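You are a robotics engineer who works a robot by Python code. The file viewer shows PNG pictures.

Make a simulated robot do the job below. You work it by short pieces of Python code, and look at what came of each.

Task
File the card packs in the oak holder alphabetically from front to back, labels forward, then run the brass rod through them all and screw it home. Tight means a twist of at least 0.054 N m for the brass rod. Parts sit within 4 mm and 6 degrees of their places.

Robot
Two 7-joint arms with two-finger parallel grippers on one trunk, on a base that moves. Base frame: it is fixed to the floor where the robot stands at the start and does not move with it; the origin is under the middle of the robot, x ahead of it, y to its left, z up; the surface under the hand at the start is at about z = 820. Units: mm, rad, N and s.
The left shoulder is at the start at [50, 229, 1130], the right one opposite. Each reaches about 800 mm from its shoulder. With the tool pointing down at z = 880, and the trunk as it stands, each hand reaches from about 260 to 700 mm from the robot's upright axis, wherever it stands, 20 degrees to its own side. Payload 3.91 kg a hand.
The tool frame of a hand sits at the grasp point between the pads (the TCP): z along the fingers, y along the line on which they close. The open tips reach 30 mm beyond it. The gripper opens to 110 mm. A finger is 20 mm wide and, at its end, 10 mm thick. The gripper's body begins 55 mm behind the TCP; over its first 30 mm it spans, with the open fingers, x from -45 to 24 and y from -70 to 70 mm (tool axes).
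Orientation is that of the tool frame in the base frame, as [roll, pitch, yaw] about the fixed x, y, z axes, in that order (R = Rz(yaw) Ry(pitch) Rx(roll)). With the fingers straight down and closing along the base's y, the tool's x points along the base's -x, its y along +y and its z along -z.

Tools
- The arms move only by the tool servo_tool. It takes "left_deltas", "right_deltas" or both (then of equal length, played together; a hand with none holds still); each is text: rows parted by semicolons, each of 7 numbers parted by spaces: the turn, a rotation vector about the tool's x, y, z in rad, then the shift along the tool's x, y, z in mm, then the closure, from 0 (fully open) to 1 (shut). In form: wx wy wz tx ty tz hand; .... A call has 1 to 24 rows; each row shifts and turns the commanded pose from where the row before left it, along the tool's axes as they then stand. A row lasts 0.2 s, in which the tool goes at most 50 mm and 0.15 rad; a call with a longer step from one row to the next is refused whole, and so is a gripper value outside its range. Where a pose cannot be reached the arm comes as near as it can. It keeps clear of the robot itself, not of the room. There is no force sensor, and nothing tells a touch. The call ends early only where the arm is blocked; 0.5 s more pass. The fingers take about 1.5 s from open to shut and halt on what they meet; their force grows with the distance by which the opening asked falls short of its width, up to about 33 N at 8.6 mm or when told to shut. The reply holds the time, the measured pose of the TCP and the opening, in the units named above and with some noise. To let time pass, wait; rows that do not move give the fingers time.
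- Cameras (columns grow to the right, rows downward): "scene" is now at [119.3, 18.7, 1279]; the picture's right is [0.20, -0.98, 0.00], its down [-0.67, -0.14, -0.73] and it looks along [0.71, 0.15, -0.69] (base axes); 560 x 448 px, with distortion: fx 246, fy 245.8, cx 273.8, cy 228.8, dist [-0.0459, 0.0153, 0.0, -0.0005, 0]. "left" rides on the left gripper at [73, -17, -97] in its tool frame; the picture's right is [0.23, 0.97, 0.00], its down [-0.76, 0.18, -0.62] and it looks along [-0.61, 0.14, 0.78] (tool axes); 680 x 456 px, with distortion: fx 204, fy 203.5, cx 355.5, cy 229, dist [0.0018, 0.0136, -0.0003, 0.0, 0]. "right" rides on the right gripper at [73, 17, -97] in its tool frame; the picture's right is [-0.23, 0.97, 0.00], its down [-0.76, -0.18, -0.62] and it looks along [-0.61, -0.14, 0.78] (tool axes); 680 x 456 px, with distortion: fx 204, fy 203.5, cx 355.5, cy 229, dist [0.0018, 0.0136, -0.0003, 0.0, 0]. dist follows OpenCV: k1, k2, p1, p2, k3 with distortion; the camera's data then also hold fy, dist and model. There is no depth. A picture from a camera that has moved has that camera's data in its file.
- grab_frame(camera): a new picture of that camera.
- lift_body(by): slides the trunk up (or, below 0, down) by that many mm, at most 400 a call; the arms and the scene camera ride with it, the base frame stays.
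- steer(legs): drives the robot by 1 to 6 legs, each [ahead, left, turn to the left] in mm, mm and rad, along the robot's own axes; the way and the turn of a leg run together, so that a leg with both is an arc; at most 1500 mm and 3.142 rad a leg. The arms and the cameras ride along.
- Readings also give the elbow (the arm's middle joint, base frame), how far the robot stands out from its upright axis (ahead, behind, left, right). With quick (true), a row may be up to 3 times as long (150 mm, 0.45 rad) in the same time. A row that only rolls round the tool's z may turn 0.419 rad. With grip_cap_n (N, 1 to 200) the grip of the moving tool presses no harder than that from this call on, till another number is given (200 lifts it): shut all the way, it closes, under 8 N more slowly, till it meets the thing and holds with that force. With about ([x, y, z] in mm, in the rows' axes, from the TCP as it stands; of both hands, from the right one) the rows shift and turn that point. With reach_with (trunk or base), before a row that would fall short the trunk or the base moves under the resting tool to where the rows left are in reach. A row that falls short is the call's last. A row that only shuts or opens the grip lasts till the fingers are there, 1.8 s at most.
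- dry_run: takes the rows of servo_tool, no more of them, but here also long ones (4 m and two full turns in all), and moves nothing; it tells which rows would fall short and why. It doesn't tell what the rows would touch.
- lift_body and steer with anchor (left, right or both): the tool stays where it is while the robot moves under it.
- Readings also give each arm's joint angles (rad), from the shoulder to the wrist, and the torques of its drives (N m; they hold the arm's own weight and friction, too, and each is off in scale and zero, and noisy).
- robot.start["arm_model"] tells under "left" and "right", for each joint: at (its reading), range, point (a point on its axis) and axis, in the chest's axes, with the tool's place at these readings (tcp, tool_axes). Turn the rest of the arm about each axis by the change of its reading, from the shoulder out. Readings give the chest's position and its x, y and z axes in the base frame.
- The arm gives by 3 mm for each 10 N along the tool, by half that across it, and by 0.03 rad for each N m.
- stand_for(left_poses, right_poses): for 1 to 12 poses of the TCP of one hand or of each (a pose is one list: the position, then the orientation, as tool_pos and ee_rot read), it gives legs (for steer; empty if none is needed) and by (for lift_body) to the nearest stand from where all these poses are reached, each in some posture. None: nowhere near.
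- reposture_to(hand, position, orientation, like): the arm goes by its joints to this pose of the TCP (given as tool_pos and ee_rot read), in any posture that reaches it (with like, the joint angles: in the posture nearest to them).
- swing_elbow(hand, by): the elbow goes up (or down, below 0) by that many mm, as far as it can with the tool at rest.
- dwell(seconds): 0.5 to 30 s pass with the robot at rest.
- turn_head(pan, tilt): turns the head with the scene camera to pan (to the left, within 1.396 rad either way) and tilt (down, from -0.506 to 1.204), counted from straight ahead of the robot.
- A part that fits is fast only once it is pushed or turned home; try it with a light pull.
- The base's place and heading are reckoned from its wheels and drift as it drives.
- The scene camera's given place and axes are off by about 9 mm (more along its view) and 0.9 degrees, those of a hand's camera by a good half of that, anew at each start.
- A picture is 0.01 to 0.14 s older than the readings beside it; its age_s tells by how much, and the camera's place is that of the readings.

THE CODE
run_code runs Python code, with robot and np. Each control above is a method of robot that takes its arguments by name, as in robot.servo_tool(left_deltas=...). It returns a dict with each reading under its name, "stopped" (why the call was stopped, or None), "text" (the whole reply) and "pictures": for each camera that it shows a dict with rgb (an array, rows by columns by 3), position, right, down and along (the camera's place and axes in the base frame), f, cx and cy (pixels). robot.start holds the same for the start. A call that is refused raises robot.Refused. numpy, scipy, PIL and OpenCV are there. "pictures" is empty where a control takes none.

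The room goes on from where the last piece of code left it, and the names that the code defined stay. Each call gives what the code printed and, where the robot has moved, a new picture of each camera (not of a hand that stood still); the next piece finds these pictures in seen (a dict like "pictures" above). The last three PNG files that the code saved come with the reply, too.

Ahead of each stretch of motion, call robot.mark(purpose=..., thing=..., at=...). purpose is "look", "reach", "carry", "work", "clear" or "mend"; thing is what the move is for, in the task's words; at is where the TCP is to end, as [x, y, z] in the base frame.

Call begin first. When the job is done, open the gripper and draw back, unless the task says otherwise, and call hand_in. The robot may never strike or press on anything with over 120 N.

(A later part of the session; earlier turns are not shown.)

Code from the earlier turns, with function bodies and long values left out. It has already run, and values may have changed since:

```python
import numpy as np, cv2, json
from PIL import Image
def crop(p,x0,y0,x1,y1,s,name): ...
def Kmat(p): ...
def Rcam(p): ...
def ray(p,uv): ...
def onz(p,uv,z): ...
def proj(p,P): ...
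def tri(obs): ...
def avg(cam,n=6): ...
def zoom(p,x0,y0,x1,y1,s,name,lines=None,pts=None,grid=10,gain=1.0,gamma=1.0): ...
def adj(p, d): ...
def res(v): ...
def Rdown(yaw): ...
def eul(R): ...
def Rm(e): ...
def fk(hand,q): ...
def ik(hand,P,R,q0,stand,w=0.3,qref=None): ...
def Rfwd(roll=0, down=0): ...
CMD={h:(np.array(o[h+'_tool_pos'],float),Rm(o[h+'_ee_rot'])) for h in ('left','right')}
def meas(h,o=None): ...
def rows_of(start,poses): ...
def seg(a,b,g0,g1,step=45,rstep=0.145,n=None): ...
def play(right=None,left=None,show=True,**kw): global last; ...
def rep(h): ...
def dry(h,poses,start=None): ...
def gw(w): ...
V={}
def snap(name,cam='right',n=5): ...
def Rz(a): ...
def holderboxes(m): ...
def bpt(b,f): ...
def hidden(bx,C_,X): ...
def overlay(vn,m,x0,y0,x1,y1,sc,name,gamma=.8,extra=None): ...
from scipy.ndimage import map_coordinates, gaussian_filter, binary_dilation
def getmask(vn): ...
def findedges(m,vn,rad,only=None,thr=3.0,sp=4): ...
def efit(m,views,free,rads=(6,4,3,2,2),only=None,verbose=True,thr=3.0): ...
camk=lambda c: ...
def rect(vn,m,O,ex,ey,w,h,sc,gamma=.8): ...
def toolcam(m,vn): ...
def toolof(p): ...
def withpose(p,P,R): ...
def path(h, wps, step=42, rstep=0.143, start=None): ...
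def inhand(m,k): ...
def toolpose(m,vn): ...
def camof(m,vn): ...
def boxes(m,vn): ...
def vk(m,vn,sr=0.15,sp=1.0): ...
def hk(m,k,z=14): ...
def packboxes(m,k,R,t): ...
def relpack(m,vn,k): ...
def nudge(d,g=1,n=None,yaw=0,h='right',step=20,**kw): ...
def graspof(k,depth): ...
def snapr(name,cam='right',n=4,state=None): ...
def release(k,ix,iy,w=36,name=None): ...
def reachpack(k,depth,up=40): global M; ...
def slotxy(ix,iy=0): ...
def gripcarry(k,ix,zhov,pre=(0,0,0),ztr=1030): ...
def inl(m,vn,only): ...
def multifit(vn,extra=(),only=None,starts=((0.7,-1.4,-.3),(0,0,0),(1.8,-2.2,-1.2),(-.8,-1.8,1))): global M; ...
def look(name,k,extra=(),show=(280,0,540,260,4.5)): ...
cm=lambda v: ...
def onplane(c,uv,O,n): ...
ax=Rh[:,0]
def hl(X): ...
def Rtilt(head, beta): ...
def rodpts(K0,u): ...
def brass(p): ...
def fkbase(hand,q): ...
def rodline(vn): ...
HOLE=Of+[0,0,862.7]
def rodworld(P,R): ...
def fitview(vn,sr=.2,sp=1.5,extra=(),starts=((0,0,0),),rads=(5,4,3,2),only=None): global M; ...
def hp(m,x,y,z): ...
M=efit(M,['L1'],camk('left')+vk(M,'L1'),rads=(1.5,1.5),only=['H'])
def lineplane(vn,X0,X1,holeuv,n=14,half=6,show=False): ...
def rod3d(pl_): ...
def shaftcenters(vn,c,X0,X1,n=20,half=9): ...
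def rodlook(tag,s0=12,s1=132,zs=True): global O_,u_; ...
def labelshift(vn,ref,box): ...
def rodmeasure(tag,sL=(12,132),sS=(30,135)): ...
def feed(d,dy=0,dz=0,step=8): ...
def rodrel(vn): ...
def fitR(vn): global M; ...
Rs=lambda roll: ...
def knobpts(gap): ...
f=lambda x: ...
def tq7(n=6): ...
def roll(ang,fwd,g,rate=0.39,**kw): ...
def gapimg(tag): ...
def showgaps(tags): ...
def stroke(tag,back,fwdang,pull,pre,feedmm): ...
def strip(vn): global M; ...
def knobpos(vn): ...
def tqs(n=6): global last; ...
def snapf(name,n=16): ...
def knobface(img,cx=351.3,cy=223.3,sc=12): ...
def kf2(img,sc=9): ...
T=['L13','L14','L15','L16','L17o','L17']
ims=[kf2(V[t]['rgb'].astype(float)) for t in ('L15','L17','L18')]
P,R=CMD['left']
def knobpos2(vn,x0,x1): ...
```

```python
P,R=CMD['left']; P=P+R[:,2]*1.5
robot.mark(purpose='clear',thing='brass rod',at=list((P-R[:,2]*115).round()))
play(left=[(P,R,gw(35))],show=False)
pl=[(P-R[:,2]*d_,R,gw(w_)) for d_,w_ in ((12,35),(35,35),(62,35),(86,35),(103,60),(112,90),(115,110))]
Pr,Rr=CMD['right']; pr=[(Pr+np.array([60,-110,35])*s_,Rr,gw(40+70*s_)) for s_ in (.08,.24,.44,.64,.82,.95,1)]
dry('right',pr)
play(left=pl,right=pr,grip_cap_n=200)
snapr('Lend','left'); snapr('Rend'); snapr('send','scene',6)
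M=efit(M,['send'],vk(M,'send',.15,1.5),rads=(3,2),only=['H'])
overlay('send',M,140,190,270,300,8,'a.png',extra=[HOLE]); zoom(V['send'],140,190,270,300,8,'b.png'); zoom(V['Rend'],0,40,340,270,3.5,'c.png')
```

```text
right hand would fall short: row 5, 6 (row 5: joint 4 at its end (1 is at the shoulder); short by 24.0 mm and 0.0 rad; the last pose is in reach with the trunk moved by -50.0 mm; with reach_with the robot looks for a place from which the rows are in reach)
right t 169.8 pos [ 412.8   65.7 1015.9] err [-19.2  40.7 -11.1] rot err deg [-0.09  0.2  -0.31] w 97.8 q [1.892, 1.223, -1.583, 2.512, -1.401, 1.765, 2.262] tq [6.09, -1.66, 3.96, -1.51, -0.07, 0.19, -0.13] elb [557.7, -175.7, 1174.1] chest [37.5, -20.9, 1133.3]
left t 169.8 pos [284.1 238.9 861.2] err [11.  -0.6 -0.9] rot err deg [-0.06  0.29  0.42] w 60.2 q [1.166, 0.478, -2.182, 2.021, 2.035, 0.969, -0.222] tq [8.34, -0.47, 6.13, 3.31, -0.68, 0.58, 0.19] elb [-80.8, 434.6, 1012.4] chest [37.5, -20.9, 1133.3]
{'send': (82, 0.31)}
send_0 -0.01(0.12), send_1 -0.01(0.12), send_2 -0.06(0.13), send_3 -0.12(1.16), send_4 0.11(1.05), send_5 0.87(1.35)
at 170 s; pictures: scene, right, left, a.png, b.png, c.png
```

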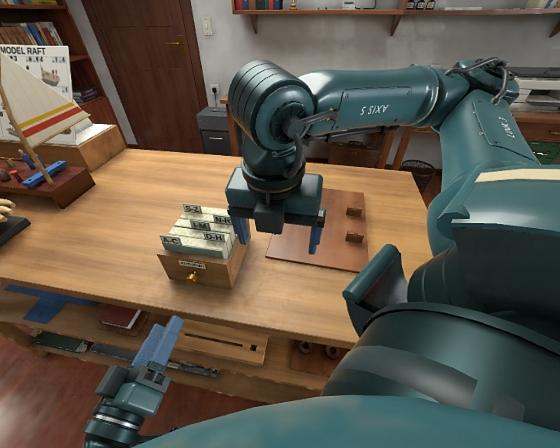

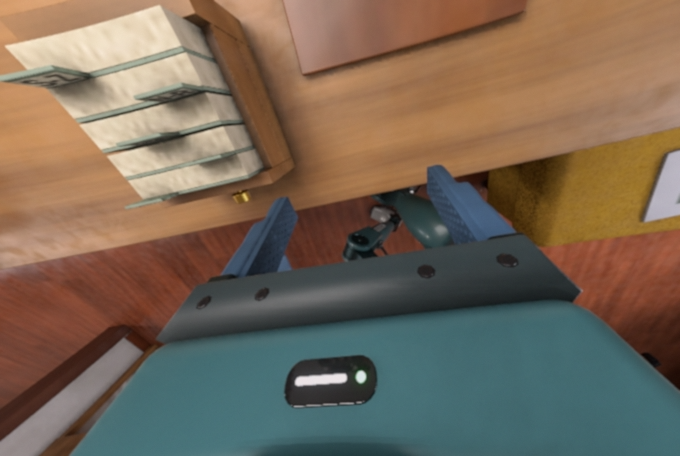

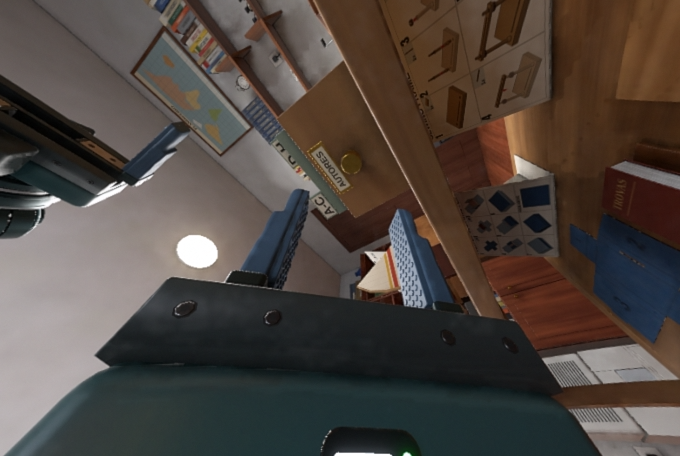

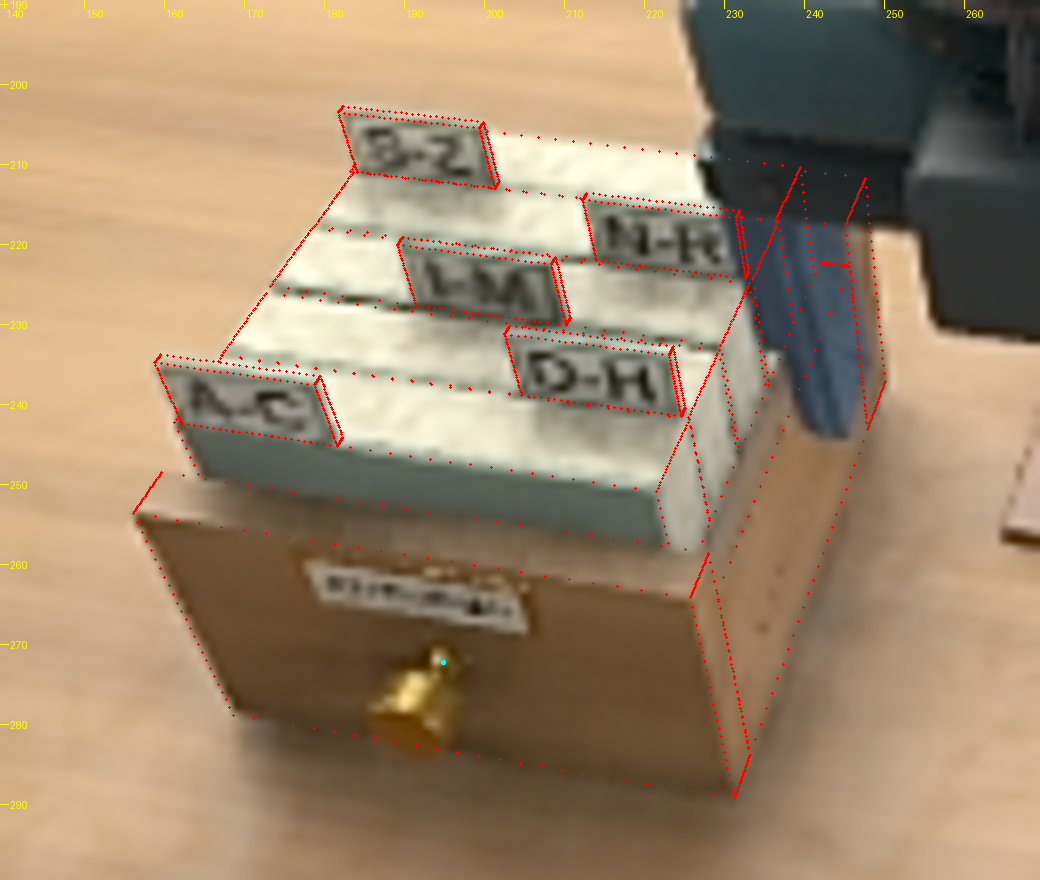

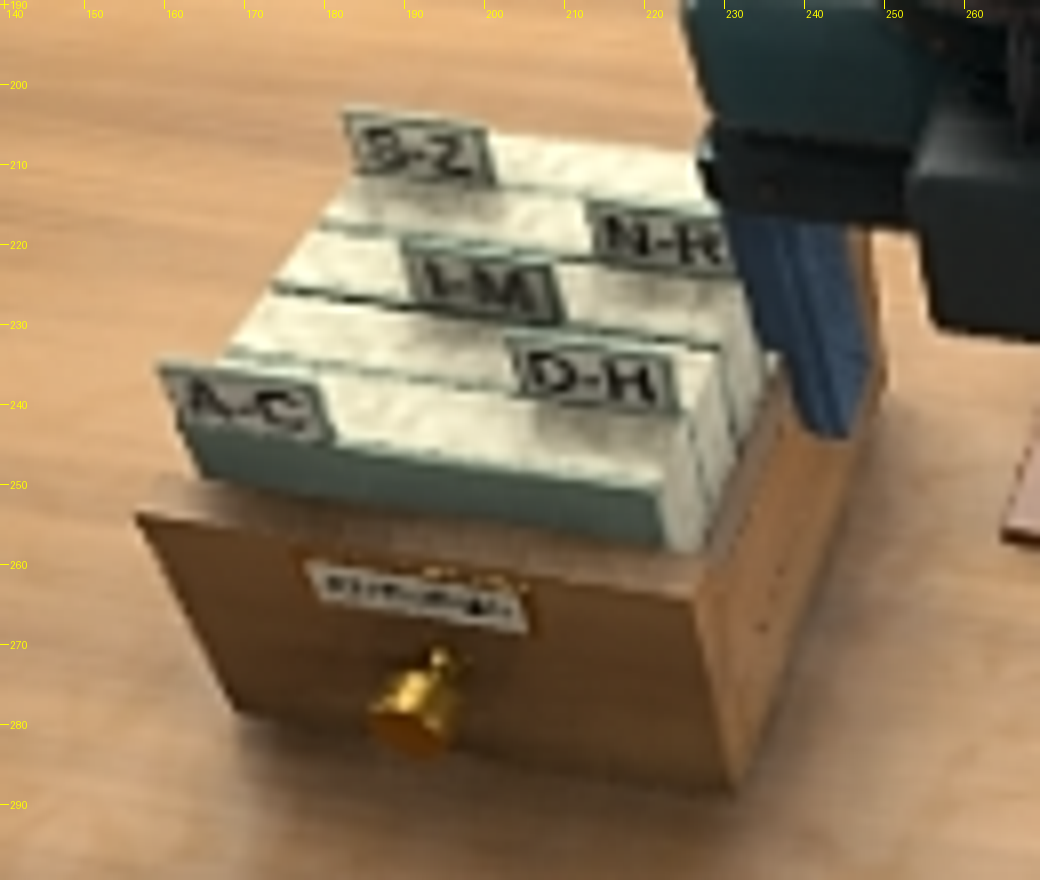

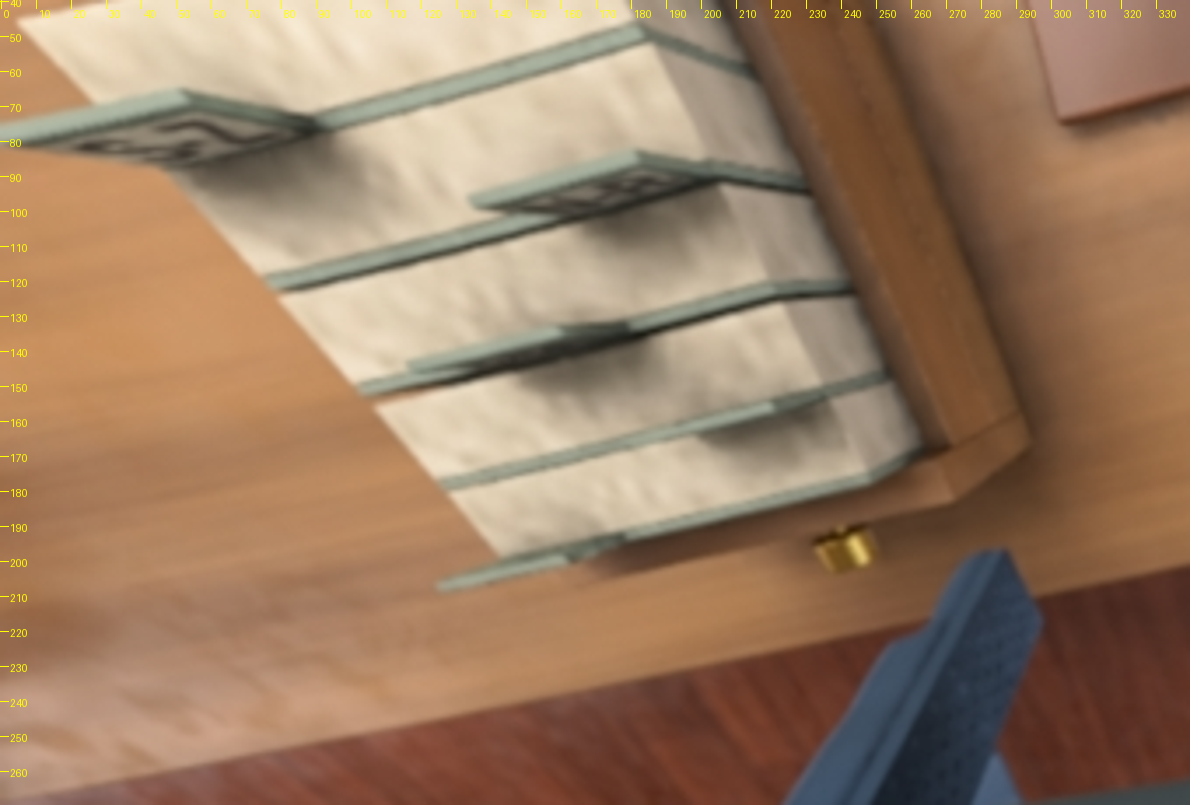

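Request:
hand_in()

```text
Handed in.
```

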